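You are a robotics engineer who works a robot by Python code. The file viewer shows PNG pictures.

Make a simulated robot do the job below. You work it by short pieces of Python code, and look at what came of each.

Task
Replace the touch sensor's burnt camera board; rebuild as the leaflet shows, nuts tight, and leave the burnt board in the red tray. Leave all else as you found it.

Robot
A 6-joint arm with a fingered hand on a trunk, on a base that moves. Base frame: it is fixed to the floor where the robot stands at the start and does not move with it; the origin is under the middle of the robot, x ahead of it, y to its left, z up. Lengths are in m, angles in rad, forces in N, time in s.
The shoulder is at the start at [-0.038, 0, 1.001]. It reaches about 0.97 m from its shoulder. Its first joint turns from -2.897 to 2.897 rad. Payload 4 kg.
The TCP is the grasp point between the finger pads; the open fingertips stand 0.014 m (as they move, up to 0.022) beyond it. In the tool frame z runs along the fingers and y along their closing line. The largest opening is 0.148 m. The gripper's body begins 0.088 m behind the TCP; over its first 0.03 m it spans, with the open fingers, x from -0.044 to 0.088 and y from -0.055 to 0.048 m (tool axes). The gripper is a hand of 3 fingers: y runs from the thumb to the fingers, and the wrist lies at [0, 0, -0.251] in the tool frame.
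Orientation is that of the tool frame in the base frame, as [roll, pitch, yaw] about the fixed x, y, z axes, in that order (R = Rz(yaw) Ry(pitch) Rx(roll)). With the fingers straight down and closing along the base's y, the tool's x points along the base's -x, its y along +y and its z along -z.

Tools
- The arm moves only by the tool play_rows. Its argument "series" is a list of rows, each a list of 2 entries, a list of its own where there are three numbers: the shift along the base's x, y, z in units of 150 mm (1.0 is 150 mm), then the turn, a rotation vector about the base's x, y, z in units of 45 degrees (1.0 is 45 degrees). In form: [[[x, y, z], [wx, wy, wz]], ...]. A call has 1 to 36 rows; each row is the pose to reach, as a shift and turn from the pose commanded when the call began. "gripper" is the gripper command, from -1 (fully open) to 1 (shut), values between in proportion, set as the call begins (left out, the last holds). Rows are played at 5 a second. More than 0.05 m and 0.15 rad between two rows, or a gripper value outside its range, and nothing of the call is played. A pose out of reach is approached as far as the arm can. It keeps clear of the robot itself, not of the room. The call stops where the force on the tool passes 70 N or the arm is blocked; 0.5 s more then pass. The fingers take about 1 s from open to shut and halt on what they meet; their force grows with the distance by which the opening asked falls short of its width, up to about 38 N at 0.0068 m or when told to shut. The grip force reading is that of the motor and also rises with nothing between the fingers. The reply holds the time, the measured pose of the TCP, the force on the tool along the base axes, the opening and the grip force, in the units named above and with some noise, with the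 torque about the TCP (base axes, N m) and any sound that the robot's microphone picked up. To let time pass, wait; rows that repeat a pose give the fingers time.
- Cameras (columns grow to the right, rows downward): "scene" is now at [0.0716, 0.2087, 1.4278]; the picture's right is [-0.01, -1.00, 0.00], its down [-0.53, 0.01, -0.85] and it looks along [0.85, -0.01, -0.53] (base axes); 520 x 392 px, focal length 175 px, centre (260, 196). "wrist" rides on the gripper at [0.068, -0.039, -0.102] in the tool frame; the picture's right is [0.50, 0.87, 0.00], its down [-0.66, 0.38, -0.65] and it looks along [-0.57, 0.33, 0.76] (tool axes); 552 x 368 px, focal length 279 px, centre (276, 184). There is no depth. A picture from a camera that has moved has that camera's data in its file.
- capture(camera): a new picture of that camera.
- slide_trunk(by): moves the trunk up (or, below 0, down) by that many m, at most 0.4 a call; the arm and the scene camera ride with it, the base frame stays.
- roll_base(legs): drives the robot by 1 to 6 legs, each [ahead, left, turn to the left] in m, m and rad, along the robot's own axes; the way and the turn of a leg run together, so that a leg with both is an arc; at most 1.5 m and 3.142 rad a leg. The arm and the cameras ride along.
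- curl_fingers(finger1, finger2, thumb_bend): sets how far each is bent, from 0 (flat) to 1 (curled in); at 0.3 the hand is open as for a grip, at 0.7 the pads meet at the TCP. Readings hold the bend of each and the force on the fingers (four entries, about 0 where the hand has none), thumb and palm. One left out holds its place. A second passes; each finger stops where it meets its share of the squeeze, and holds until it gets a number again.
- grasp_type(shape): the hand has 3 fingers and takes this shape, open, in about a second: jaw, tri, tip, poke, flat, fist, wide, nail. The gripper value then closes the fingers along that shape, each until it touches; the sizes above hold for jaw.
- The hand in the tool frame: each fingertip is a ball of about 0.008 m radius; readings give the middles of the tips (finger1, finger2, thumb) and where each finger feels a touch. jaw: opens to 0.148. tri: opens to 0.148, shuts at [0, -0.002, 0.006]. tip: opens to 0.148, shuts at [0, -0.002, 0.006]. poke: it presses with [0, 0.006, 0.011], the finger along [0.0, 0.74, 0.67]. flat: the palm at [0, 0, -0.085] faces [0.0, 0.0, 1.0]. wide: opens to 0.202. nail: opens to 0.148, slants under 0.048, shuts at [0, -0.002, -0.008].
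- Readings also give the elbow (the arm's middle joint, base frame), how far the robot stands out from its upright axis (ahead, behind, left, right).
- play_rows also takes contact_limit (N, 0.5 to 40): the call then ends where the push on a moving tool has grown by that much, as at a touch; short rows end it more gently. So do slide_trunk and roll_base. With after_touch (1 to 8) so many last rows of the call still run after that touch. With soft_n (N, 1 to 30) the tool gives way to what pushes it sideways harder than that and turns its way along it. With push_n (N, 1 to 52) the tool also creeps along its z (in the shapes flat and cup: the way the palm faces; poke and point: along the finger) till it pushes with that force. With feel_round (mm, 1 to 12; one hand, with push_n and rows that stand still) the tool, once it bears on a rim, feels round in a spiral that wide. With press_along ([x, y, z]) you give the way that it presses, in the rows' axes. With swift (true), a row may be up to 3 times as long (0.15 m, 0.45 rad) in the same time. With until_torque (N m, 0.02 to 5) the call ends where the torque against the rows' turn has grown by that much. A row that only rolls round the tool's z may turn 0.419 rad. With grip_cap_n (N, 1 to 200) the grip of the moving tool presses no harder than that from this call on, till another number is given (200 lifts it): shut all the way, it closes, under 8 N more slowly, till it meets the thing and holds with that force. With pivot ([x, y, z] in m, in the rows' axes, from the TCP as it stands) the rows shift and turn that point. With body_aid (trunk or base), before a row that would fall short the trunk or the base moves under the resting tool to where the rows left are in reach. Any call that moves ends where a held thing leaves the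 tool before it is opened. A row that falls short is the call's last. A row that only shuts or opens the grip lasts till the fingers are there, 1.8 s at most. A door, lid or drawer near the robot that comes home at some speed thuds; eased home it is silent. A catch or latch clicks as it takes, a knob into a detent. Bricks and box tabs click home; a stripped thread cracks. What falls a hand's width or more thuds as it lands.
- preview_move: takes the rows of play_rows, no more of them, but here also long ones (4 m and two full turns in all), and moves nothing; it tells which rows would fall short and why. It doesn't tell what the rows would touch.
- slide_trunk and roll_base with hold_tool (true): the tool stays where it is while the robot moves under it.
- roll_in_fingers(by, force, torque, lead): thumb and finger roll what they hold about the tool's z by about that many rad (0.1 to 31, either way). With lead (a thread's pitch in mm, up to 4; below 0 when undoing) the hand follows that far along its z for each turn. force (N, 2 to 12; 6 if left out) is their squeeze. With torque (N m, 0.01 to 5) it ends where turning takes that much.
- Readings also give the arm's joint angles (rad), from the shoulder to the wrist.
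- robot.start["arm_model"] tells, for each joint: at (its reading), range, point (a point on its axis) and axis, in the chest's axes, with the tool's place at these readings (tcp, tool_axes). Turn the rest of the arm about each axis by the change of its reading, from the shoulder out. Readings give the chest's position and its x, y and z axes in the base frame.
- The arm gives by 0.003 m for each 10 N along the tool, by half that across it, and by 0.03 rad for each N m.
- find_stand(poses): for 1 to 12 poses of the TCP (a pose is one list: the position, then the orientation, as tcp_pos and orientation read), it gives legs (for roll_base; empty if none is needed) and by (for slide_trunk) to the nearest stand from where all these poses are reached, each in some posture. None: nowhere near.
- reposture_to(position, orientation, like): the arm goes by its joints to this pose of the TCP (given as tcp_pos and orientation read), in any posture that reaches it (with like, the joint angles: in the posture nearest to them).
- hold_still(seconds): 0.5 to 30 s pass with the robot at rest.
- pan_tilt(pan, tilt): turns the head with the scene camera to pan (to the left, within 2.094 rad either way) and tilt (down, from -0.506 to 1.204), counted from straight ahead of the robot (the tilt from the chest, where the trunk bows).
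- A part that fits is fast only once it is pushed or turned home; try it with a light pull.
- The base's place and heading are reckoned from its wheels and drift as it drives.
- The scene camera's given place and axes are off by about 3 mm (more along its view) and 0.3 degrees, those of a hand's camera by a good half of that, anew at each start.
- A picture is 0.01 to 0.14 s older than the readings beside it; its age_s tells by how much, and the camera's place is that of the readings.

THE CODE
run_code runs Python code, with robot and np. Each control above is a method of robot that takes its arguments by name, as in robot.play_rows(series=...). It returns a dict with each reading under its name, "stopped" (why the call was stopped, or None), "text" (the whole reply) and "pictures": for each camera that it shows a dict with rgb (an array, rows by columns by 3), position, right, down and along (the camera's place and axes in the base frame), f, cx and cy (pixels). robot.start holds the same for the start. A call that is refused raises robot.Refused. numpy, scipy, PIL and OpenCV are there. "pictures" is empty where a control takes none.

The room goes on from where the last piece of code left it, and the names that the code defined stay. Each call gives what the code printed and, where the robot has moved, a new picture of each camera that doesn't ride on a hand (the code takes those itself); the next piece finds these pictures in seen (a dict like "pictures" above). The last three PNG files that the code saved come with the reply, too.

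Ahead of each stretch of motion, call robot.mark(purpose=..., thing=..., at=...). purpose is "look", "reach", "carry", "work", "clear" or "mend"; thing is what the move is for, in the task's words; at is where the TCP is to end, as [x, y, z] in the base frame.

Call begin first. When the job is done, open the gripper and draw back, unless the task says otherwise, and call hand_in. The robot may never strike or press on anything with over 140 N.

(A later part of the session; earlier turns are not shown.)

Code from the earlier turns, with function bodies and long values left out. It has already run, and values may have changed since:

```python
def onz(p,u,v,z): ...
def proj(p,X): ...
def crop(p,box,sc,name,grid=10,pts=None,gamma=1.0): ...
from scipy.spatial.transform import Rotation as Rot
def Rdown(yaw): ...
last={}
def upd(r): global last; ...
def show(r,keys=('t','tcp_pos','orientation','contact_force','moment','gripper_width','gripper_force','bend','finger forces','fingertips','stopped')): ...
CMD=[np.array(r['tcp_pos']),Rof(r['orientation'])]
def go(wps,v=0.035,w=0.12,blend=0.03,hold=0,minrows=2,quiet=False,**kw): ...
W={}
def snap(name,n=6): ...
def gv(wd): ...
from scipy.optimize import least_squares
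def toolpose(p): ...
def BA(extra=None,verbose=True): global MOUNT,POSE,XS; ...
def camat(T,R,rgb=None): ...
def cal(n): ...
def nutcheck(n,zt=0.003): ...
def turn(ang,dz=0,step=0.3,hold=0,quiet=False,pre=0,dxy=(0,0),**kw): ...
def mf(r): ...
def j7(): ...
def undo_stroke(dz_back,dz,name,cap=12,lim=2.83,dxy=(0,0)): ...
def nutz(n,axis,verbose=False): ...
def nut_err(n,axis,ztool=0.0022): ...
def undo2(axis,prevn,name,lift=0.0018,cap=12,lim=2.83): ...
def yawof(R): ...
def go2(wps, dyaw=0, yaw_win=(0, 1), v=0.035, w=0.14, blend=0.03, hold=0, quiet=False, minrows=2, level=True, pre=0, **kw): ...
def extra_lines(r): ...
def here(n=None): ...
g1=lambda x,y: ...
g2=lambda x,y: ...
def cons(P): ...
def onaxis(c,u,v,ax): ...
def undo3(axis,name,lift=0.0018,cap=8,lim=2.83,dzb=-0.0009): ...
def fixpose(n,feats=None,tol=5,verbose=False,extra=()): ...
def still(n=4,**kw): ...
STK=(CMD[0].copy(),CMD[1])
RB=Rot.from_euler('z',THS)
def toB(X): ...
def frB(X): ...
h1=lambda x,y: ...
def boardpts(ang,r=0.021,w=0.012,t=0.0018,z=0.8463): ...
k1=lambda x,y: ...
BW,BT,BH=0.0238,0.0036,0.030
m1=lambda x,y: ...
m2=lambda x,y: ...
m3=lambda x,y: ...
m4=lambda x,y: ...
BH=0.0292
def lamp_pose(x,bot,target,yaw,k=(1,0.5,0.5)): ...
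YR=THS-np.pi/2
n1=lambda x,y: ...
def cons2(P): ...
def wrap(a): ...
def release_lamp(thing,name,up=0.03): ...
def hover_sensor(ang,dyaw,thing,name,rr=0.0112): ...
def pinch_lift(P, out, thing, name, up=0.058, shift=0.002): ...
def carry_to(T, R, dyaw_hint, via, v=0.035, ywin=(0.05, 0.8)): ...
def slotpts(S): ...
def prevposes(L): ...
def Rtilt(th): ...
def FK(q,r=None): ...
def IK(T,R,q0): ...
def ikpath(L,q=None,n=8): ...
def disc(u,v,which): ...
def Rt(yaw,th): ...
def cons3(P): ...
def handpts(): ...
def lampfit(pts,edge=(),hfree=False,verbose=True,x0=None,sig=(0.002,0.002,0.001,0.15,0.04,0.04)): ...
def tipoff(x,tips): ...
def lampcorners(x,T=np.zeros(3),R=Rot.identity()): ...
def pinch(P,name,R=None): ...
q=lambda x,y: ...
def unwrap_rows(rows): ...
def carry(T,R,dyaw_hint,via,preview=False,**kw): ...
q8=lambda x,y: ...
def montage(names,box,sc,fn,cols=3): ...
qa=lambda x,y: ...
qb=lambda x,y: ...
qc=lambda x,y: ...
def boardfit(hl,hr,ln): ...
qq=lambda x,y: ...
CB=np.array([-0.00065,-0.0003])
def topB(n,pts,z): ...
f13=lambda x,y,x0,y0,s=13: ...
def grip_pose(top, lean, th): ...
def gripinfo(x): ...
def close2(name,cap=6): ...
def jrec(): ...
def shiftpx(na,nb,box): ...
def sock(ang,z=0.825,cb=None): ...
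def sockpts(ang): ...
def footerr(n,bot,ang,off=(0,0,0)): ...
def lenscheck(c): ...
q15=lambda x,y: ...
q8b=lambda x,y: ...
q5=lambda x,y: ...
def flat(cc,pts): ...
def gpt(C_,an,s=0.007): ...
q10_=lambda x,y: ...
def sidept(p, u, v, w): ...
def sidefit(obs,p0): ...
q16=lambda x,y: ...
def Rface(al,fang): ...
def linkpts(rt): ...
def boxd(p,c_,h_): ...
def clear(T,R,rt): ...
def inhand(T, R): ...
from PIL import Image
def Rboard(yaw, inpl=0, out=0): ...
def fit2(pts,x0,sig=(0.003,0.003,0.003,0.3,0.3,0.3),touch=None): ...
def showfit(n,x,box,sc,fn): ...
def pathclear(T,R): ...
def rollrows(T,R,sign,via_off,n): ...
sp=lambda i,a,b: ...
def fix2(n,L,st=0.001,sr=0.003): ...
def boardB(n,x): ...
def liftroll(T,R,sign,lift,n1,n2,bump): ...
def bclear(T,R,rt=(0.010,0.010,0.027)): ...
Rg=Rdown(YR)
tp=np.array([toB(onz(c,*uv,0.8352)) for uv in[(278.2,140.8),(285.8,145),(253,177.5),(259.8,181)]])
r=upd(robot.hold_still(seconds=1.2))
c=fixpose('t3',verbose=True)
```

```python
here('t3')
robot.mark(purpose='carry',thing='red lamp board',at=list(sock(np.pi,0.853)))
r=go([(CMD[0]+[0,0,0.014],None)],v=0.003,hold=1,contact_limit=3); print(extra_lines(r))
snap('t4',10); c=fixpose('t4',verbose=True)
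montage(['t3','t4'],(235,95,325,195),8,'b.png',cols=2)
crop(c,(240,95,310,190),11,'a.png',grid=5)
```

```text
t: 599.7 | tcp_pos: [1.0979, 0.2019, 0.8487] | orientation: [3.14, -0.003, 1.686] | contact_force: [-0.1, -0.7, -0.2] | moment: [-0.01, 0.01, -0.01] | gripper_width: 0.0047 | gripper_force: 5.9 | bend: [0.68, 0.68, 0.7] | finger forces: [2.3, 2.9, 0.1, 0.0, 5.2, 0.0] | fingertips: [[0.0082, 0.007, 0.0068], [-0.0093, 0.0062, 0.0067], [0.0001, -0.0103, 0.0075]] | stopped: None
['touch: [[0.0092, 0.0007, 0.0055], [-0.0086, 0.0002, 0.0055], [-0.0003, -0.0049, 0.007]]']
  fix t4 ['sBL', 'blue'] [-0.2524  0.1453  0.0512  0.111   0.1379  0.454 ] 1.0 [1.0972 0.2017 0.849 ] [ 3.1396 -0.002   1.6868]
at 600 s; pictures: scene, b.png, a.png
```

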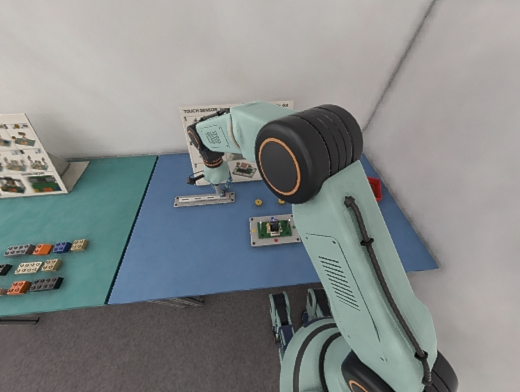

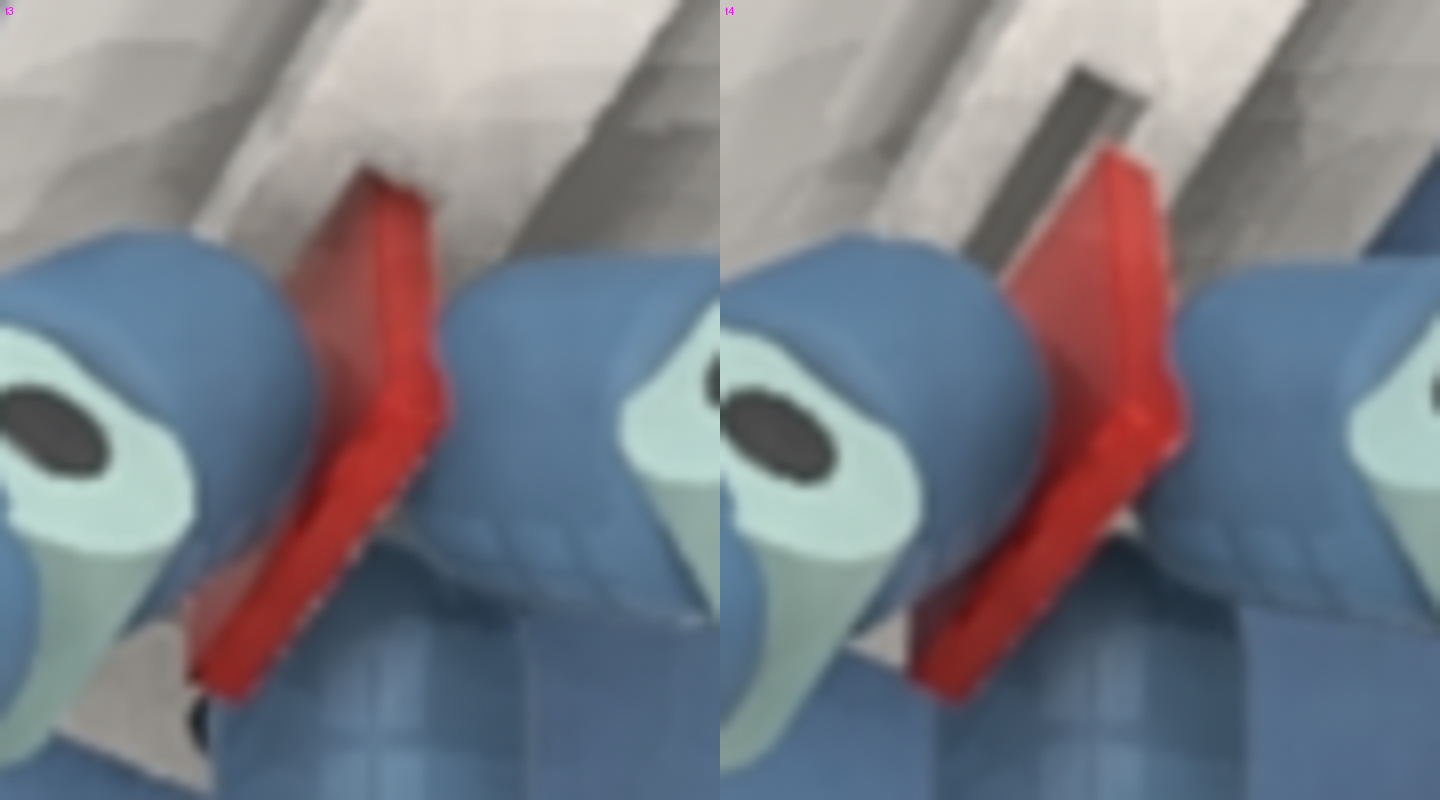

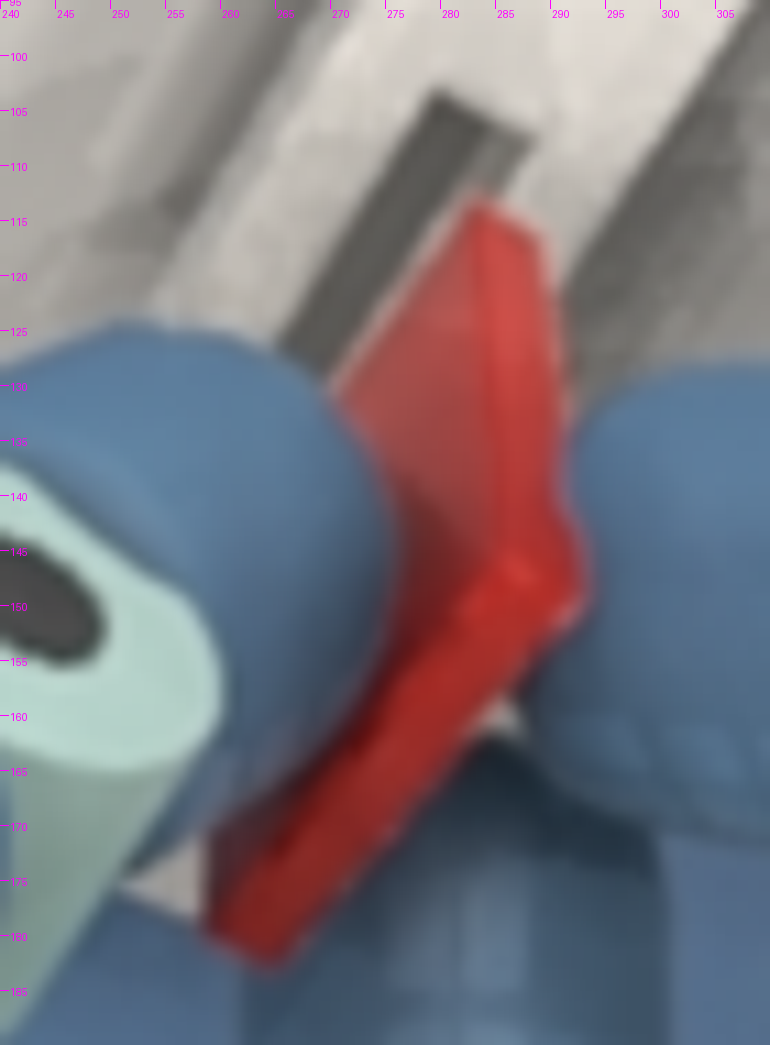

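```python
pts={(1,-1,1):(285.3,144.8),(1,1,1):(293.8,149.2),(-1,-1,1):(258,180),(-1,1,1):(265,183.6),(1,-1,0):(283.2,112.0),(1,1,0):(289.4,116.0)}
xr,botr=lampfit(pts,edge=[(((1,-1,0),(-1,-1,0)),(270.3,130.5))],x0=[0,-0.003,0.0003,0,0,0,BH],sig=(0.002,0.002,0.0007,0.15,0.04,0.08))
print(tipoff(xr,last['fingertips']))
showfit('t4',xr[:6],(240,95,310,190),11,'a.png')
def sockpose(x,z,out):
    Rb_=Rot.from_rotvec(x[3:6]); R=Rdown(YR)*Rot.from_euler('x',out)*Rb_.inv(); foot=x[:3]+Rb_.apply([0,0,BH])
    return sock(np.pi,z)+RB.apply([(0.825-z)*np.tan(-out)*0.5 if z<0.825 else 0,0,0])-R.apply(foot),R
def tiplinks(tips):
    L=[]
    for a,t in zip((30,150,270),tips):
        e_=np.array([np.cos(np.radians(a)),np.sin(np.radians(a)),0]); t=np.array(t); r_=np.hypot(*t[:2])
        P_=[t,e_*(0.0205+0.72*r_)+[0,0,-0.0125],e_*(0.040+0.38*r_)+[0,0,-0.041],e_*0.033+[0,0,-0.09]]
        for (A,B,ra,rb) in((P_[0],P_[1],0.008,0.0105),(P_[1],P_[2],0.0105,0.012),(P_[2],P_[3],0.012,0.012)):
            for s_ in np.linspace(0,1,9): L.append((a,A+(B-A)*s_,ra+(rb-ra)*s_))
    return L
def sclear(T,R,tips):
    out={}
    for a,p_,r_ in tiplinks(tips):
        b=toB(T+R.apply(p_)); q_=b-np.r_[CB,0]
        D={'lens':np.hypot(max(np.hypot(*q_[:2])-0.0086,0),max(b[2]-0.8403,0)),'yellow':boxd(q_,[0,0.0224,0.835],[0.0119,0.0018,0.011]),'green':boxd(q_,[0,-0.02093,0.835],[0.0119,0.0018,0.011]),
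           'studs':min(np.hypot(max(np.hypot(b[0],b[1]-s*0.0479)-0.003,0),max(b[2]-0.881,0)) for s in(1,-1))}
        for k,d in D.items():
            if d-r_<out.get(k,(9,))[0]: out[k]=(round(float(d-r_)*1000,1)/1000,a)
    return out
for out in(-6,-9,-12):
    for z in(0.825,0.822):
        T,R=sockpose(xr,z,np.radians(out)); print(out,z,toB(T).round(4),RB.inv().apply(R.apply([0,0,1])).round(2),sclear(T,R,last['fingertips']))
```

```text
top [ 0.5408 -2.6631 -0.5315] rot deg [1.9378 0.9236 2.6694] h 0.0292 bottom [ 1.0344 -3.6395 28.6593] res 1.9
[array([8. , 9.5, 7.1]), array([-9.5,  9.6,  6.8]), array([-0.9, -7.3,  8.3])]
-6 0.825 [-0.0219 -0.0007  0.8539] [ 0.14 -0.02 -0.99] {'lens': (0.0026, 30), 'yellow': (0.0023, 30), 'green': (0.0009, 150), 'studs': (0.003, 30)}
-6 0.822 [-0.0217 -0.0007  0.8509] [ 0.14 -0.02 -0.99] {'lens': (0.0005, 30), 'yellow': (-0.0, 30), 'green': (-0.0012, 150), 'studs': (0.0014, 30)}
-9 0.825 [-0.0234 -0.0007  0.8538] [ 0.19 -0.02 -0.98] {'lens': (0.0036, 30), 'yellow': (0.0027, 30), 'green': (0.0014, 150), 'studs': (0.004900000000000001, 150)}
-9 0.822 [-0.0232 -0.0007  0.8508] [ 0.19 -0.02 -0.98] {'lens': (0.0016, 30), 'yellow': (0.0005, 30), 'green': (-0.0008, 150), 'studs': (0.0035, 30)}
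-12 0.825 [-0.0249 -0.0007  0.8537] [ 0.24 -0.02 -0.97] {'lens': (0.0046, 30), 'yellow': (0.0033, 30), 'green': (0.002, 150), 'studs': (0.006900000000000001, 150)}
-12 0.822 [-0.0246 -0.0007  0.8507] [ 0.24 -0.02 -0.97] {'lens': (0.0026, 30), 'yellow': (0.0011, 30), 'green': (-0.0002, 150), 'studs': (0.0056, 150)}
at 600 s; pictures: a.png
```

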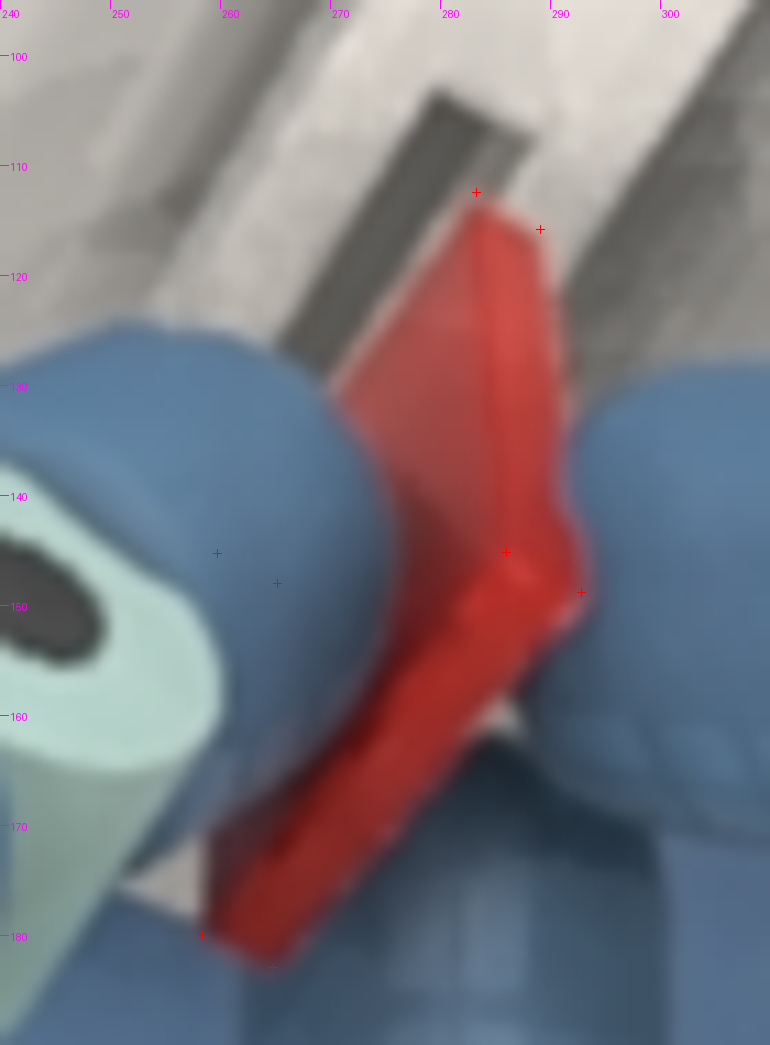

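```python
here('t4')
OUT=np.radians(-10)
T,R=sockpose(xr,0.830,OUT)
robot.mark(purpose='carry',thing='red lamp board',at=list(T-[0,0,0.008]))
r=carry(T,R,0,[frB([0.150,0.172,0.89]),frB([0.06,0.085,0.928]),np.r_[T[:2],0.928]],v=0.028)
snap('t5',10); c=fixpose('t5',verbose=2); lenscheck(c)
print(shiftpx('t4','t5',(272,130,292,160)))
Image.fromarray(W['t5']['rgb']).resize((1104,736),Image.LANCZOS).save('w.png')
crop(c,(240,90,310,190),10,'a.png',grid=5,pts=sockpts(np.pi))
```

```text
t: 603.1 | tcp_pos: [0.9308, -0.0035, 0.8582] | orientation: [2.935, 0.021, 1.729] | contact_force: [0.3, -0.5, -0.7] | moment: [-0.01, -0.02, 0.05] | gripper_width: 0.0046 | gripper_force: 5.3 | bend: [0.68, 0.68, 0.7] | finger forces: [2.3, 3.0, 0.1, 0.0, 5.2, 0.0] | fingertips: [[0.0082, 0.007, 0.0068], [-0.0093, 0.0062, 0.0067], [0.0001, -0.0103, 0.0075]] | stopped: None
  j7 0.813 ['touch: [[0.0088, 0.0012, 0.0057], [-0.0078, -0.0001, 0.0065], [0.0003, -0.0051, 0.0077]]']
    sBL [-0.5438 -0.6974] 1.09
    green [-0.7438 -0.3789] 0.89
    red [-0.8897 -0.5408] 1.07
  fix t5 ['sBL', 'green', 'red'] [ 0.5299  0.0224  0.1077 -0.0808 -0.2837  0.0223] 0.4 [ 0.9312 -0.0032  0.8582] [2.9338 0.0207 1.7286]
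lens check [-1.81  0.62  0.  ]
(array([0.5  , 0.125]), 0.8578100204467773)
at 603 s; pictures: scene, w.png, a.png
```

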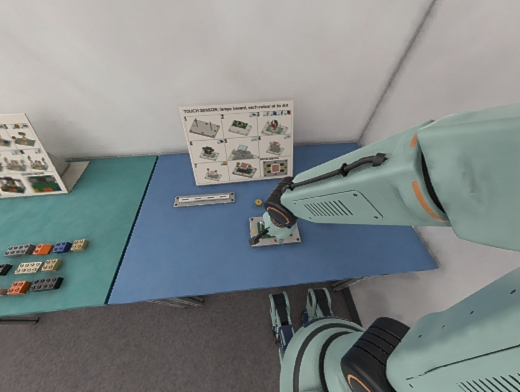

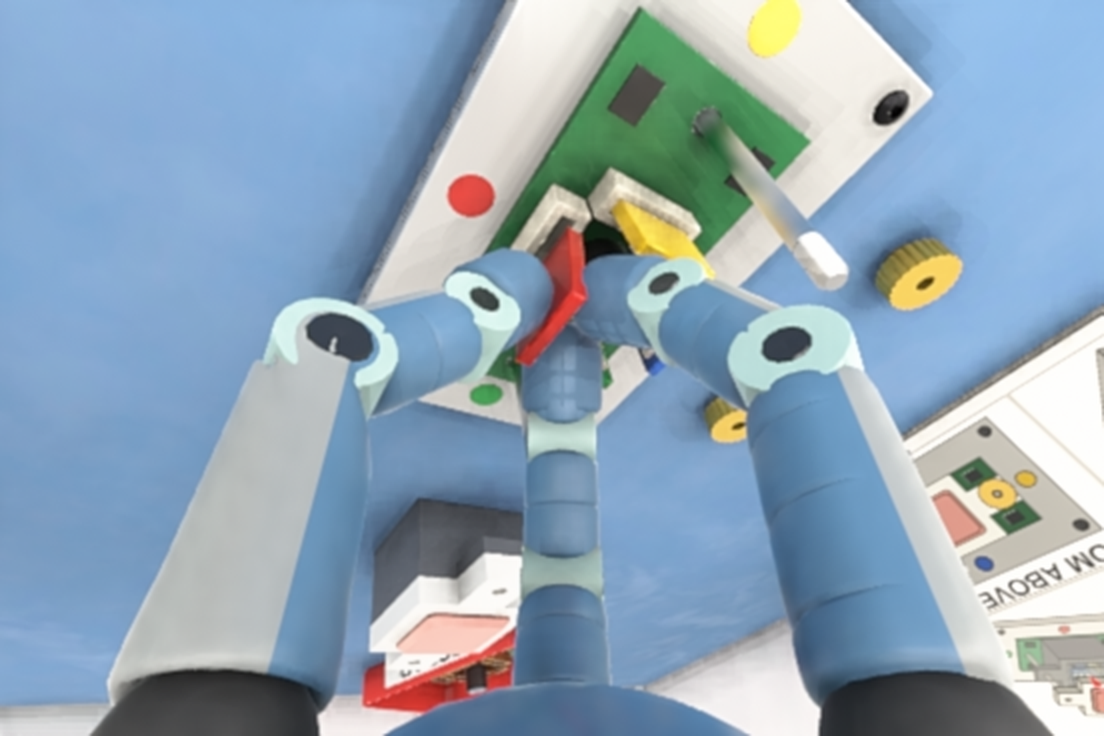

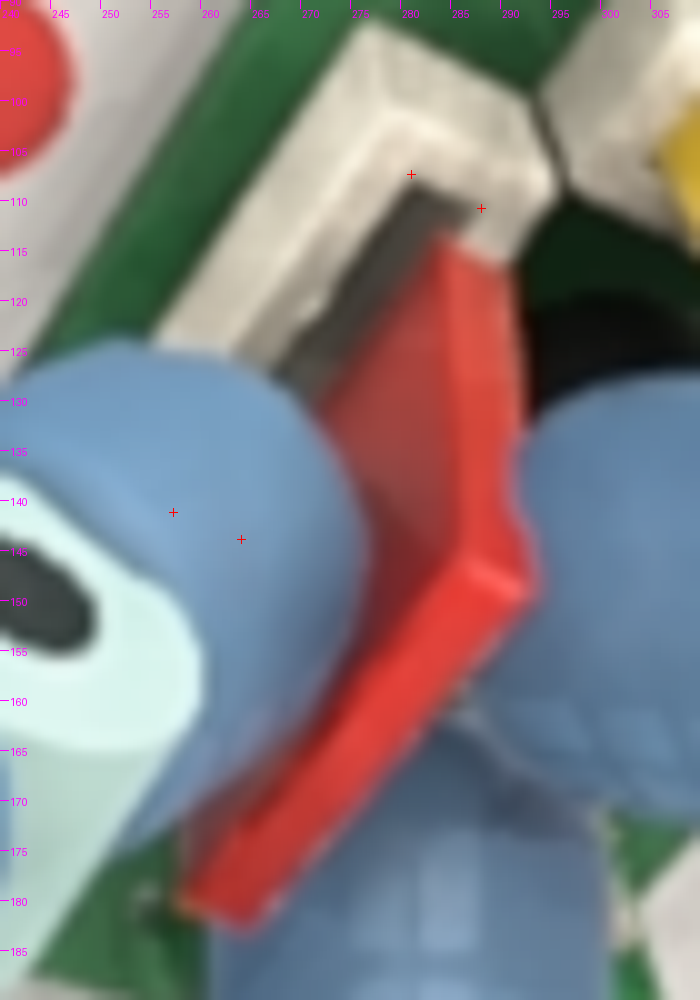

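```python
pts={(1,-1,1):(286.0,145.2),(1,1,1):(293.9,149.3),(-1,-1,1):(257.3,180.3),(-1,1,1):(264.5,183.6),(1,-1,0):(284.2,112.6),(1,1,0):(290.8,116.3)}
xr,botr=lampfit(pts,edge=[(((1,-1,0),(-1,-1,0)),(271.5,130.6))],x0=[0,-0.003,-0.0003,0,0,0,BH],sig=(0.002,0.002,0.0006,0.15,0.04,0.08))
e=footerr('t5',botr,np.pi); boardB('t5',xr); here('t5')
T,R=sockpose(xr,0.8262,OUT); print(RB.inv().apply(T-CMD[0])*1000,np.degrees((R*CMD[1].inv()).as_rotvec()))
```

```text
top [ 0.7963 -2.8511 -1.0786] rot deg [0.8509 1.0128 3.4924] h 0.0292 bottom [ 1.3256 -3.2689 28.1272] res 1.5
t5 foot-slot [0.27 0.63 5.02]
foot corner 1 [-21.16  12.23 830.14]
foot corner -1 [-21.48 -11.56 829.93]
board axes in B
 [[ 0.013  1.     0.009]
 [ 0.981 -0.015  0.192]
 [ 0.192  0.006 -0.981]]
[ 0.2774 -0.422  -3.7842] [-0.6141  1.0116  0.7683]
at 603 s; pictures: none, as the robot has not moved
```

```python
r=go([(T,R)],v=0.0015,contact_limit=1.5,hold=1); print(extra_lines(r))
snap('t6',10); c=fixpose('t6',verbose=True)
e=footerr('t6',botr,np.pi); boardB('t6',xr)
print(shiftpx('t5','t6',(272,130,292,160)))
crop(c,(255,95,305,140),20,'a.png',grid=5,pts=sockpts(np.pi))
```

```text
t: 604.3 | tcp_pos: [0.9331, -0.0025, 0.8548] | orientation: [2.95, 0.033, 1.738] | contact_force: [-0.4, 0.3, -0.2] | moment: [0.0, -0.04, 0.02] | gripper_width: 0.0046 | gripper_force: 5.6 | bend: [0.68, 0.68, 0.7] | finger forces: [2.3, 2.9, 0.0, 0.1, 5.1, 0.0] | fingertips: [[0.0082, 0.007, 0.0068], [-0.0093, 0.0062, 0.0067], [0.0001, -0.0103, 0.0075]] | stopped: None
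['touch: [[0.0092, 0.0011, 0.0064], [-0.0092, 0.0001, 0.0082], [-0.0004, -0.0057, 0.0071]]']
  fix t6 ['sBL', 'green', 'red', 'yellow'] [-0.1476 -0.4473 -0.1544 -0.2157 -0.0461  0.3031] 0.8 [ 0.9318 -0.0036  0.8546] [2.9486 0.0327 1.7384]
t6 foot-slot [ 0.39 -0.16  1.31]
foot corner 1 [-21.14  11.44 826.28]
foot corner -1 [-21.24 -12.36 826.37]
board axes in B
 [[ 0.004  1.    -0.004]
 [ 0.984 -0.003  0.178]
 [ 0.178 -0.005 -0.984]]
(array([0., 0.]), 0.9942129254341125)
at 604 s; pictures: scene, a.png
```

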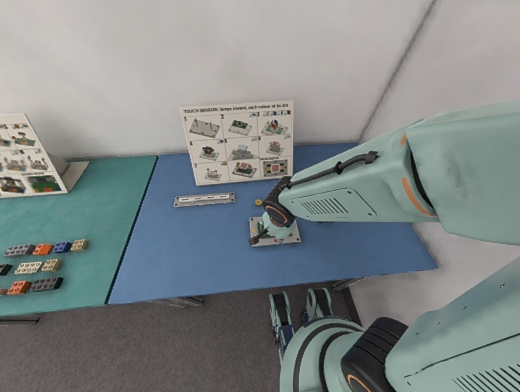

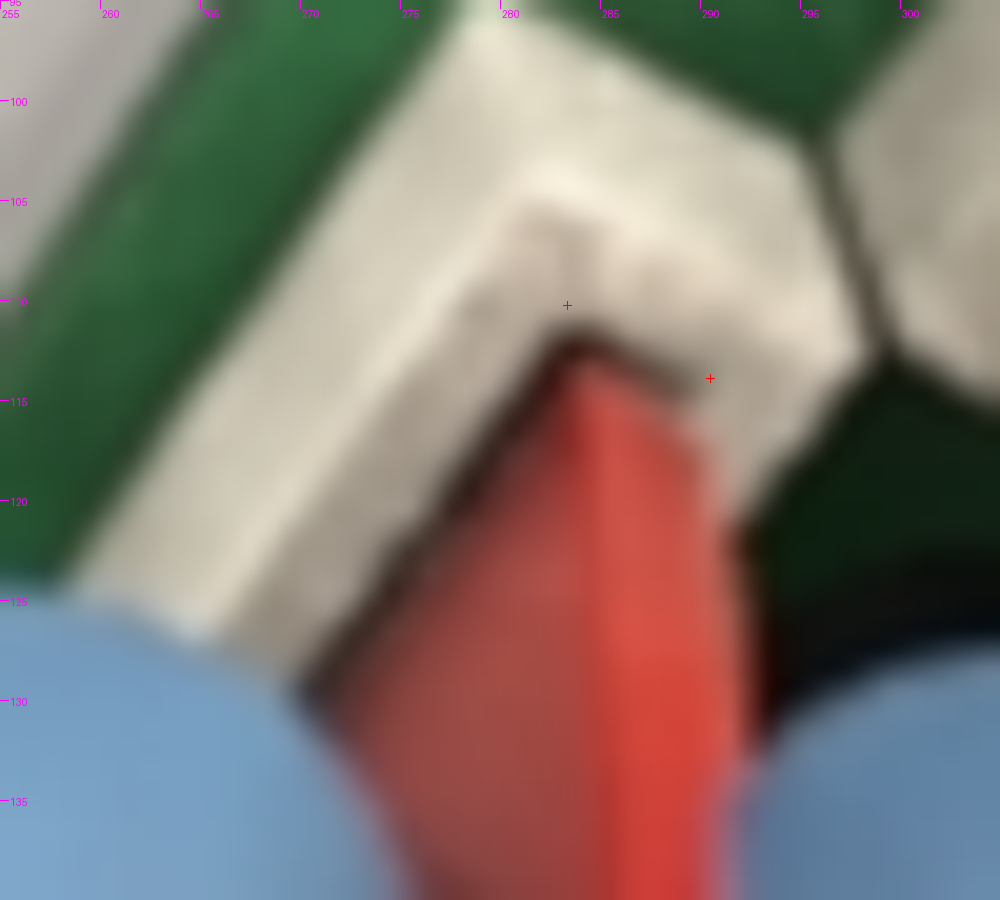

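```python
here('t6')
r=go([(CMD[0]+RB.apply([-0.0001,0,-0.0045]),None)],v=0.001,contact_limit=1.5,hold=1); print(mf(r),extra_lines(r))
snap('t7',10); c=fixpose('t7',verbose=True)
e=footerr('t7',botr,np.pi); print(sclear(*POSE['t7'],last['fingertips']))
print(shiftpx('t6','t7',(272,130,292,160)))
crop(c,(240,90,370,190),8,'a.png',grid=10,pts=sockpts(np.pi))
```

```text
t: 605.9 | tcp_pos: [0.9315, -0.0031, 0.8505] | orientation: [2.95, 0.033, 1.738] | contact_force: [0.6, 0.6, 0.4] | moment: [-0.02, -0.01, 0.0] | gripper_width: 0.0046 | gripper_force: 4.8 | bend: [0.68, 0.68, 0.7] | finger forces: [2.3, 3.0, 0.0, 0.0, 5.2, 0.0] | fingertips: [[0.0082, 0.007, 0.0068], [-0.0093, 0.0062, 0.0067], [0.0001, -0.0103, 0.0075]] | stopped: None
[0.6 0.6 0.4] ['touch: [[0.0089, 0.0011, 0.0062], [-0.0092, -0.0004, 0.0073], [-0.0001, -0.0052, 0.0069]]']
  fix t7 ['sBL', 'green', 'red', 'yellow'] [ 0.0827 -0.7168 -0.4127 -0.0639 -0.234  -0.3469] 1.1 [ 0.9313 -0.0033  0.8504] [2.9495 0.0328 1.7386]
t7 foot-slot [-0.04  0.18 -2.82]
{'lens': (0.0019, 30), 'yellow': (0.0002, 30), 'green': (-0.0007, 150), 'studs': (0.0036, 30)}
(array([-0.125,  0.   ]), 0.9874196648597717)
at 606 s; pictures: scene, a.png
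```

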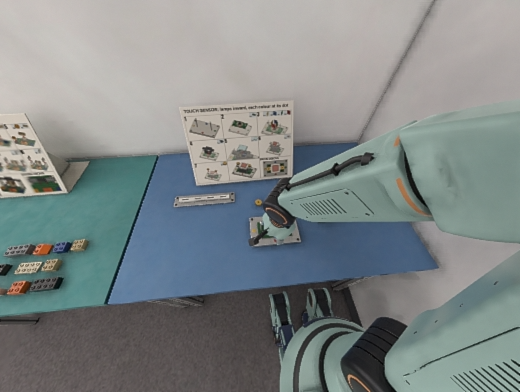

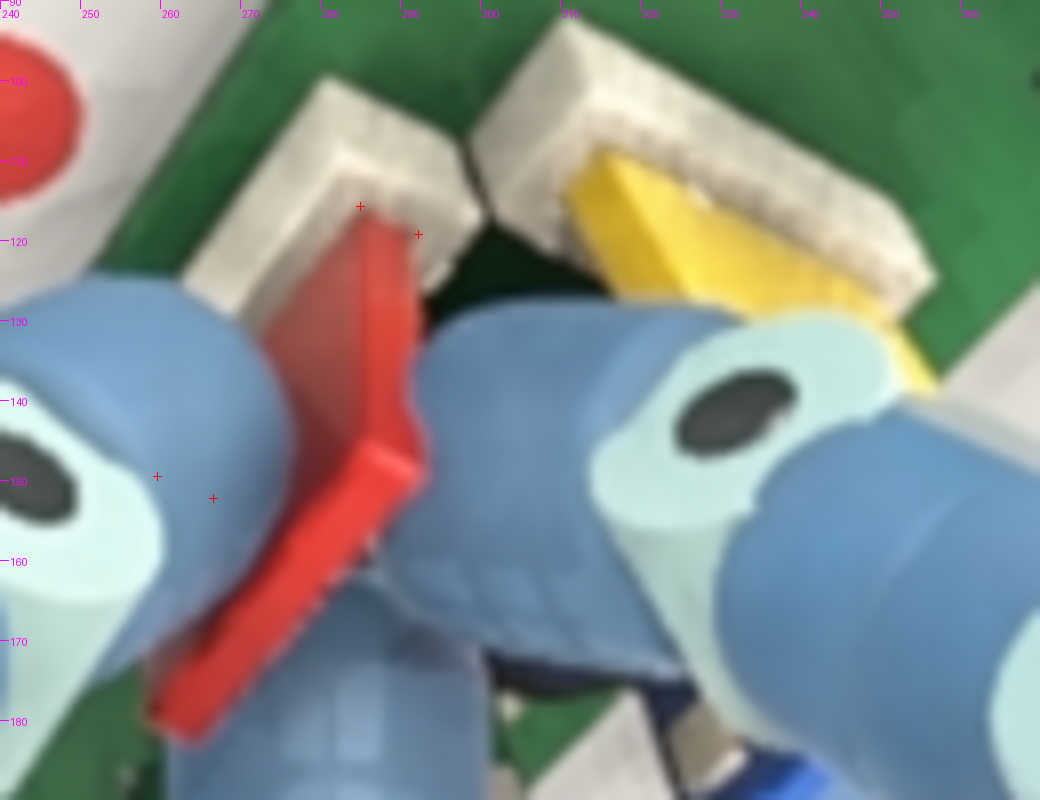

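```python
here('t7')
robot.mark(purpose='clear',thing='red lamp board',at=list(CMD[0]+[0,0,0.04]))
r=upd(robot.curl_fingers(finger1=0.682,finger2=0.682,thumb_bend=0.62)); show(r); print(extra_lines(r))
snap('t8',10); c=fixpose('t8',verbose=True)
crop(c,(240,90,370,190),8,'a.png',grid=10,pts=sockpts(np.pi)+[sock(np.pi,0.846)+RB.apply([a*BT/2,b*BW/2,0]) for a in(-1,1) for b in(-1,1)])
```

```text
t: 607.2 | tcp_pos: [0.9315, -0.003, 0.8506] | orientation: [2.95, 0.031, 1.738] | contact_force: [-0.9, 0.5, 0.9] | moment: [0.01, 0.01, -0.01] | gripper_width: 0.0132 | gripper_force: 0.0 | bend: [0.68, 0.67, 0.65] | finger forces: [0.1, 0.0, 0.0, 0.0, 0.1, 0.0] | fingertips: [[0.0088, 0.0064, 0.0066], [-0.0101, 0.0069, 0.0061], [0.0001, -0.0201, 0.0069]] | stopped: None
[]
  fix t8 ['sBL', 'green', 'red', 'yellow'] [ 0.0035 -0.9041 -0.2313 -0.2392  0.2318  0.4478] 0.5 [ 0.9312 -0.0034  0.8506] [2.95   0.0318 1.7395]
at 607 s; pictures: scene, a.png
```

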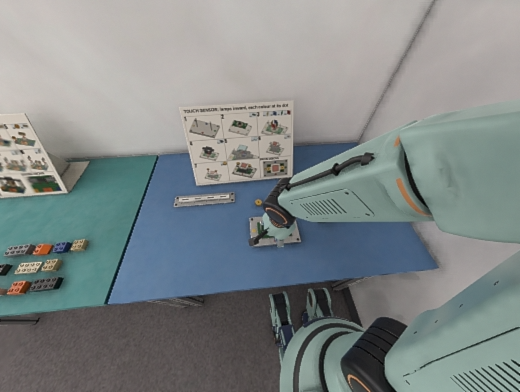

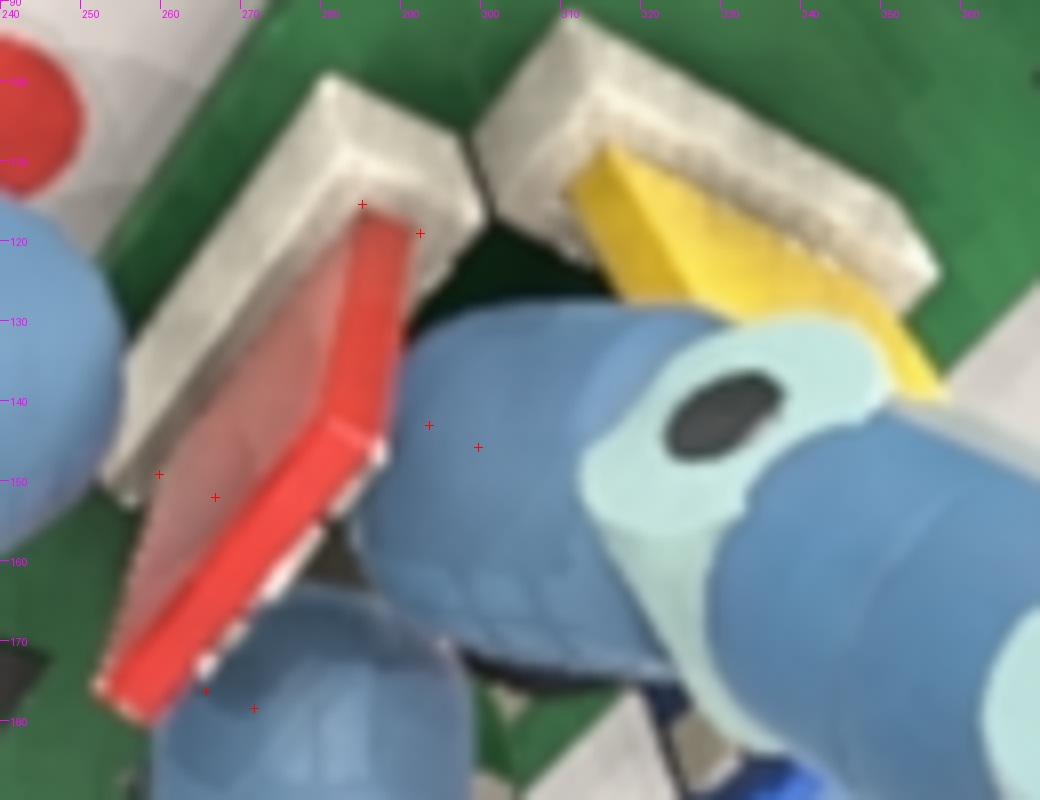

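```python
def sockfit(c,obs,ang=np.pi,x0=(0.2,0.004,0,0)):
    S=sock(ang); Rz_=RB*Rot.from_euler('z',ang)
    def P(x,a,b):  # a=+1 outer face; b along the slot
        return S+Rz_.apply(np.array([x[2],x[3],0])+Rot.from_euler('y',x[0]).apply([a*BT/2,b*BW/2,BH-x[1]]))
    s=least_squares(lambda x:np.r_[np.concatenate([(proj(c,P(x,*k))-np.array(uv))/0.5 for k,uv in obs]),x[2]/0.0003,x[3]/0.0002],x0,x_scale=[.02,.001,.001,.001])
    print('lean',np.degrees(s.x[0]).round(1),'depth',(s.x[1]*1000).round(1),s.x[2:]*1000,'res',np.abs(s.fun).max().round(1),'top',toB(P(s.x,0,0))); return s.x
sx=sockfit(c,[((1,-1),(280.8,142.3)),((-1,-1),(287.5,145.8)),((1,1),(251.5,176)),((-1,1),(258.5,180.5))])
here('t8')
for dx,dz in[(0.003,0.002),(0.004,0.003),(0.005,0.003),(0.005,0.004),(0.006,0.004),(0.007,0.005)]:
    T=CMD[0]+RB.apply([dx,0,dz]); print(dx,dz,sclear(T,CMD[1],last['fingertips']),'fingers',[ (toB(T+CMD[1].apply(t))*1000).round(1) for t in last['fingertips'][:1]],'thumb@-14',(toB(T+CMD[1].apply([0,-0.014,0.007]))*1000).round(1))
```

```text
lean 18.3 depth 2.8 [ 0.0088 -0.0374] res 1.8 top [-0.0299 -0.0003  0.8501]
0.003 0.002 {'lens': (0.0019, 30), 'yellow': (0.0013, 30), 'green': (0.0003, 150), 'studs': (0.0029, 30)} fingers [array([-13.8,   8.3, 847.1])] thumb@-14 [-33.3  -1.7 843.1]
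0.004 0.003 {'lens': (0.002, 30), 'yellow': (0.0019, 30), 'green': (0.0009, 150), 'studs': (0.0028, 30)} fingers [array([-12.8,   8.3, 848.1])] thumb@-14 [-32.3  -1.7 844.1]
0.005 0.003 {'lens': (0.0015, 30), 'yellow': (0.0019, 30), 'green': (0.0009, 150), 'studs': (0.0023, 30)} fingers [array([-11.8,   8.3, 848.1])] thumb@-14 [-31.3  -1.7 844.1]
0.005 0.004 {'lens': (0.0024, 30), 'yellow': (0.0026, 30), 'green': (0.0015, 150), 'studs': (0.0027, 30)} fingers [array([-11.8,   8.3, 849.1])] thumb@-14 [-31.3  -1.7 845.1]
0.006 0.004 {'lens': (0.002, 30), 'yellow': (0.0026, 30), 'green': (0.0015, 150), 'studs': (0.0023, 30)} fingers [array([-10.8,   8.3, 849.1])] thumb@-14 [-30.3  -1.7 845.1]
0.007 0.005 {'lens': (0.0026, 30), 'yellow': (0.0033, 30), 'green': (0.0023, 150), 'studs': (0.0024, 30)} fingers [array([ -9.8,   8.3, 850.1])] thumb@-14 [-29.3  -1.7 846.1]
at 607 s; pictures: none, as the robot has not moved
```

```python
robot.mark(purpose='mend',thing='red lamp board',at=list(CMD[0]+RB.apply([0.006,0,0.004])))
r=go([(CMD[0]+RB.apply([0.006,0,0.004]),None)],v=0.002,contact_limit=1.5); print(extra_lines(r))
r=upd(robot.curl_fingers(thumb_bend=0.672)); show(r); print(extra_lines(r))
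snap('t9',10); c=fixpose('t9',verbose=True)
crop(c,(230,85,360,190),8,'a.png',grid=10,pts=sockpts(np.pi)+[sock(np.pi,0.846)+RB.apply([a*BT/2,b*BW/2,0]) for a in(-1,1) for b in(-1,1)])
```

```text
t: 608.6 | tcp_pos: [0.9368, -0.0036, 0.8539] | orientation: [2.95, 0.033, 1.738] | contact_force: [1.1, -0.1, 0.6] | moment: [0.0, 0.01, 0.03] | gripper_width: 0.0151 | gripper_force: 0.0 | bend: [0.68, 0.67, 0.63] | finger forces: [0.0, 0.1, 0.0, 0.0, 0.1, 0.1] | fingertips: [[0.01, 0.0052, 0.0062], [-0.0101, 0.0069, 0.0061], [-0.0002, -0.0227, 0.0062]] | stopped: None
[]
t: 609.5 | tcp_pos: [0.9366, -0.0035, 0.8538] | orientation: [2.95, 0.033, 1.739] | contact_force: [0.3, 0.5, 0.0] | moment: [0.01, 0.02, -0.01] | gripper_width: 0.0082 | gripper_force: 0.2 | bend: [0.68, 0.67, 0.67] | finger forces: [0.0, 0.0, 0.0, 0.1, 0.1, 0.0] | fingertips: [[0.01, 0.0052, 0.0062], [-0.0101, 0.0069, 0.0061], [0.0002, -0.0147, 0.0062]] | stopped: None
[]
  fix t9 ['sBL', 'green', 'red'] [-0.1342  0.8441 -0.2232  0.5295 -0.1613 -0.28  ] 0.5 [ 0.9364 -0.0028  0.8538] [2.9497 0.033  1.7388]
at 610 s; pictures: scene, a.png
```

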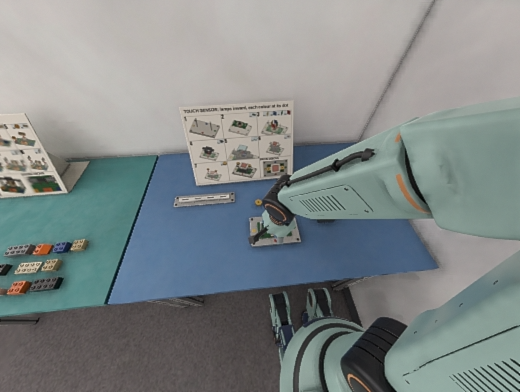

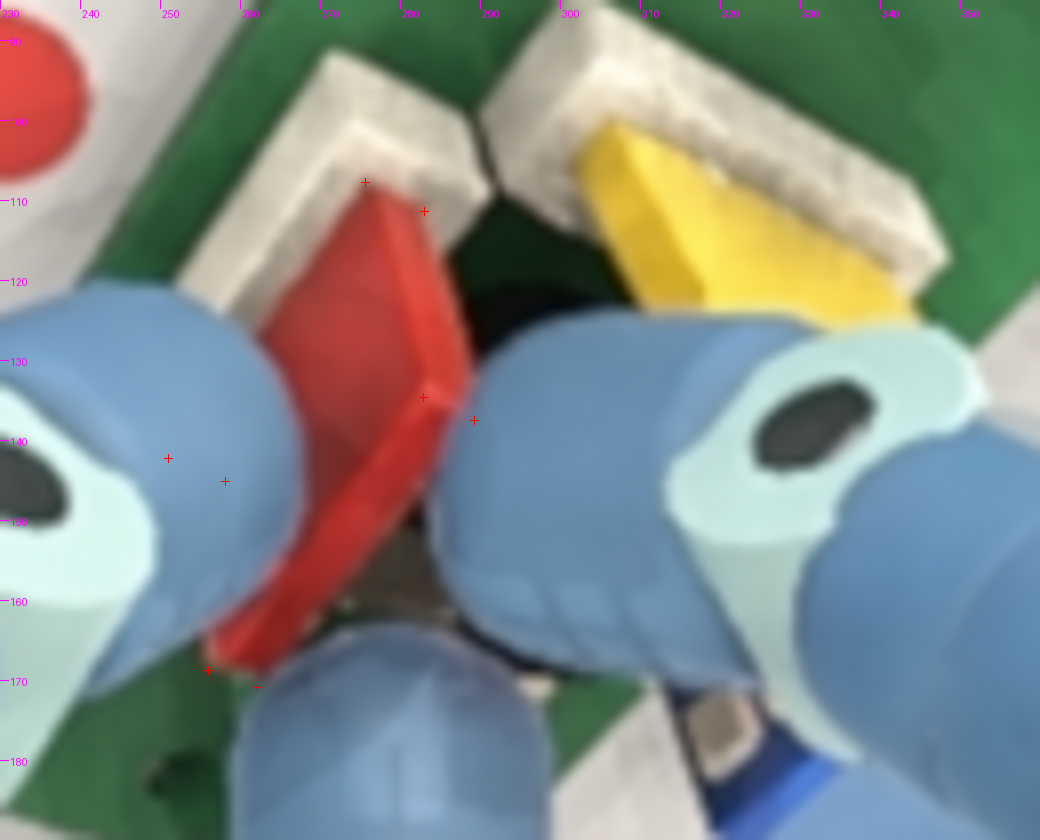

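```python
here('t9')
robot.mark(purpose='clear',thing='red lamp board',at=list(frB([-0.016,0,0.905])))
r=go([(CMD[0]+[0,0,0.02],None),(frB([-0.016,-0.002,0.905]),Rdown(YR))],v=0.012,blend=0.01,hold=1)
snap('t10',10); c=fixpose('t10',verbose=True); here('t10')
Image.fromarray(W['t10']['rgb']).resize((1104,736),Image.LANCZOS).save('w.png')
u,v=proj(c,frB([*CB,0.835]))
LT=[sock(an,0.846)+RB.apply(Rot.from_euler('z',an).apply([a*BT/2,b*BW/2,0])) for an in(0,np.pi/2,np.pi,-np.pi/2) for a in(-1,1) for b in(-1,1)]
crop(c,(int(u-50),int(v-50),int(u+50),int(v+50)),10,'a.png',pts=LT)
```

```text
t: 611.2 | tcp_pos: [0.9407, -0.0026, 0.9061] | orientation: [-3.137, -0.004, 1.69] | contact_force: [-0.2, 0.2, -0.5] | moment: [0.0, -0.02, 0.0] | gripper_width: 0.0066 | gripper_force: 0.0 | bend: [0.68, 0.67, 0.67] | finger forces: [0.1, 0.1, 0.0, 0.1, 0.0, 0.0] | fingertips: [[0.01, 0.0052, 0.0062], [-0.0101, 0.0069, 0.0061], [0.0004, -0.0132, 0.0059]] | stopped: None
  fix t10 ['sBL', 'red'] [-0.2436 -0.0185 -0.0149  0.0342  0.15   -0.2165] 0.3 [ 0.9396 -0.0031  0.906 ] [-3.1376 -0.0039  1.6911]
at 611 s; pictures: scene, w.png, a.png
```

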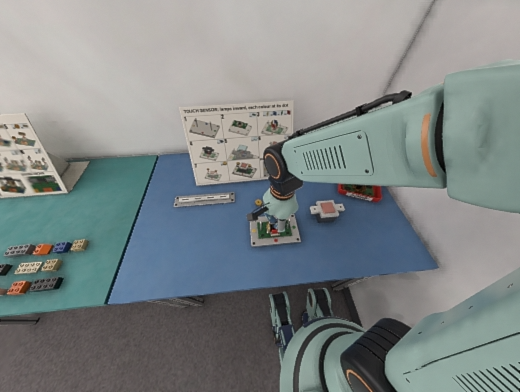

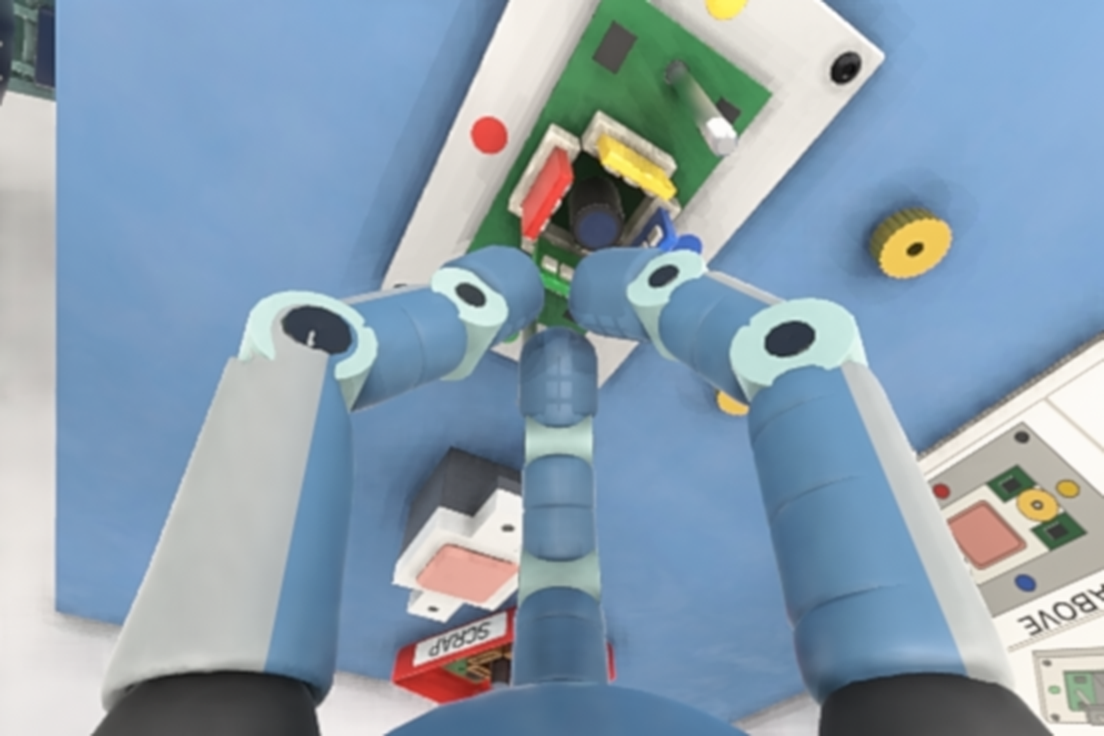

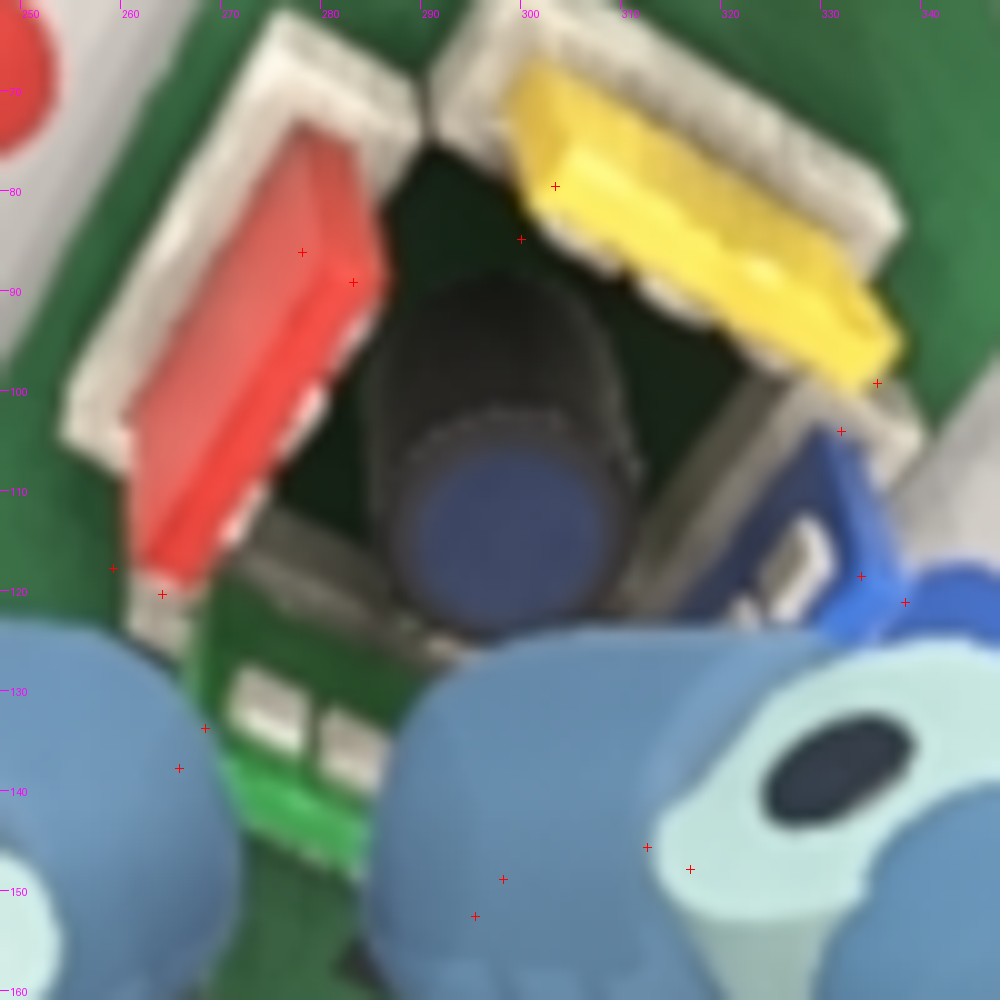

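```python
sx=sockfit(c,[((1,-1),(281.7,85.2)),((-1,-1),(287.2,88.2)),((1,1),(261.4,117.0)),((-1,1),(266.6,120.3))],x0=(0,0.008,0,0))
sx=sockfit(c,[((1,1),(305.0,74.2)),((-1,1),(301.0,81.2)),((1,-1),(338.8,94.8)),((-1,-1),(333.8,101.2))],ang=np.pi/2,x0=(0,0.008,0,0))
for n in ['c1','c2','c3','c4','c5','c6','c7','c8','d1','d2']:
    T,R=toolpose(W[n]); print(n,n in POSE,(toB(T)*1000).round(1),round(wrap(yawof(R)-YR),3),W[n]['tips'].round(4).tolist())
print(STK,toB(np.array(STK)))
montage(['c2','c3','c4','c6','c7','c8'],(0,0,552,368),1,'a.png',cols=2)
```

```text
lean -5.9 depth 10.9 [-0.0406 -0.1721] res 2.2 top [-0.0197 -0.0001  0.8432]
lean 6.8 depth 9.1 [-0.018   0.1787] res 2.4 top [-0.0008  0.023   0.845 ]
c1 True [ -0.3  -1.5 899.5] 0.001 [[0.0467, 0.0286, 0.0057], [-0.0472, 0.0273, 0.006], [0.0006, -0.0536, 0.0055]]
c2 False [  0.2  -1.1 848. ] 0.001 [[0.0467, 0.0286, 0.0057], [-0.0472, 0.0273, 0.006], [0.0006, -0.0536, 0.0055]]
c3 True [  0.1  -1.2 848. ] 0.003 [[0.0367, 0.0207, 0.0062], [-0.0359, 0.0198, 0.0057], [0.0, -0.0357, 0.0048]]
c4 False [ -0.1  -0.3 867.6] 0.004 [[0.0367, 0.0207, 0.0062], [-0.0359, 0.0198, 0.0057], [0.0, -0.0357, 0.0048]]
c5 False [ -0.3   0.5 926.5] 0.003 [[0.0367, 0.0207, 0.0062], [-0.0351, 0.0209, 0.0056], [-0.0002, -0.0359, 0.004]]
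c6 False [  42.4 -199.1  842.3] 0.004 [[0.0367, 0.0207, 0.0062], [-0.0351, 0.0209, 0.0056], [0.0009, -0.0347, 0.0049]]
c7 False [  43.2 -198.3  832.7] 0.003 [[0.0373, 0.0223, 0.0063], [-0.0351, 0.0209, 0.0056], [0.0009, -0.0347, 0.0049]]
c8 False [  42.8 -200.4  887.1] 0.001 [[0.0471, 0.0281, 0.0062], [-0.0485, 0.0279, 0.0059], [-0.0001, -0.0542, 0.0066]]
d1 True [ 18.1  -2.8 910.3] 0.001 [[0.0471, 0.0281, 0.0062], [-0.0485, 0.0279, 0.0059], [-0.0001, -0.0542, 0.0066]]
d2 True [ 12.1  -1.4 865.3] 0.001 [[0.0244, 0.0143, 0.0061], [-0.0243, 0.0137, 0.0058], [-0.0002, -0.0775, 0.0088]]
Traceback (most recent call last):
  File "code256", line 5, in <module>
    print(STK,toB(np.array(STK)))
                  ~~~~~~~~^^^^^
ValueError: setting an array element with a sequence. The requested array has an inhomogeneous shape after 1 dimensions. The detected shape was (2,) + inhomogeneous part.
at 611 s; pictures: none, as the robot has not moved
```

```python
print(STK)
robot.mark(purpose='reach',thing='housing with window and gel cap',at=[1.0215,-0.192,0.8327])
r=upd(robot.grasp_type(shape='tip'))
Th=frB([0.044,-0.1985,0.885])
r=go([(frB([0.005,-0.07,0.912]),Rdown(YR)),(frB([0.040,-0.18,0.905]),Rdown(YR)),(Th,Rdown(YR))],v=0.04,hold=1,gripper=gv(0.094),grip_cap_n=8)
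snap('u1',10); c=fixpose('u1',verbose=True); here('u1'); print(toB(CMD[0]))
montage(['c8','u1','c3','c7'],(0,0,552,368),1.3,'a.png',cols=2)
```

```text
(array([ 1.0205, -0.192 ,  0.8327]), Rotation.from_matrix(array([[-0.1175,  0.9931, -0.0032],
                            [ 0.9931,  0.1175,  0.0025],
                            [ 0.0029, -0.0029, -1.    ]])))
t: 614.0 | tcp_pos: [1.0223, -0.1934, 0.8839] | orientation: [3.141, 0.004, 1.68] | contact_force: [0.3, 1.0, 0.3] | moment: [0.04, -0.01, 0.02] | gripper_width: 0.0941 | gripper_force: 0.1 | bend: [0.45, 0.45, 0.44] | finger forces: [0.0, 0.0, 0.0, 0.0, 0.0, 0.1] | fingertips: [[0.0477, 0.0276, 0.0063], [-0.047, 0.0266, 0.0059], [-0.0003, -0.0551, 0.0059]] | stopped: None
  fix u1 [] [0. 0. 0. 0. 0. 0.] None [ 1.0222 -0.1936  0.8838] [3.1393 0.0023 1.6811]
[ 0.0447 -0.2001  0.8838]
at 614 s; pictures: scene, a.png
```

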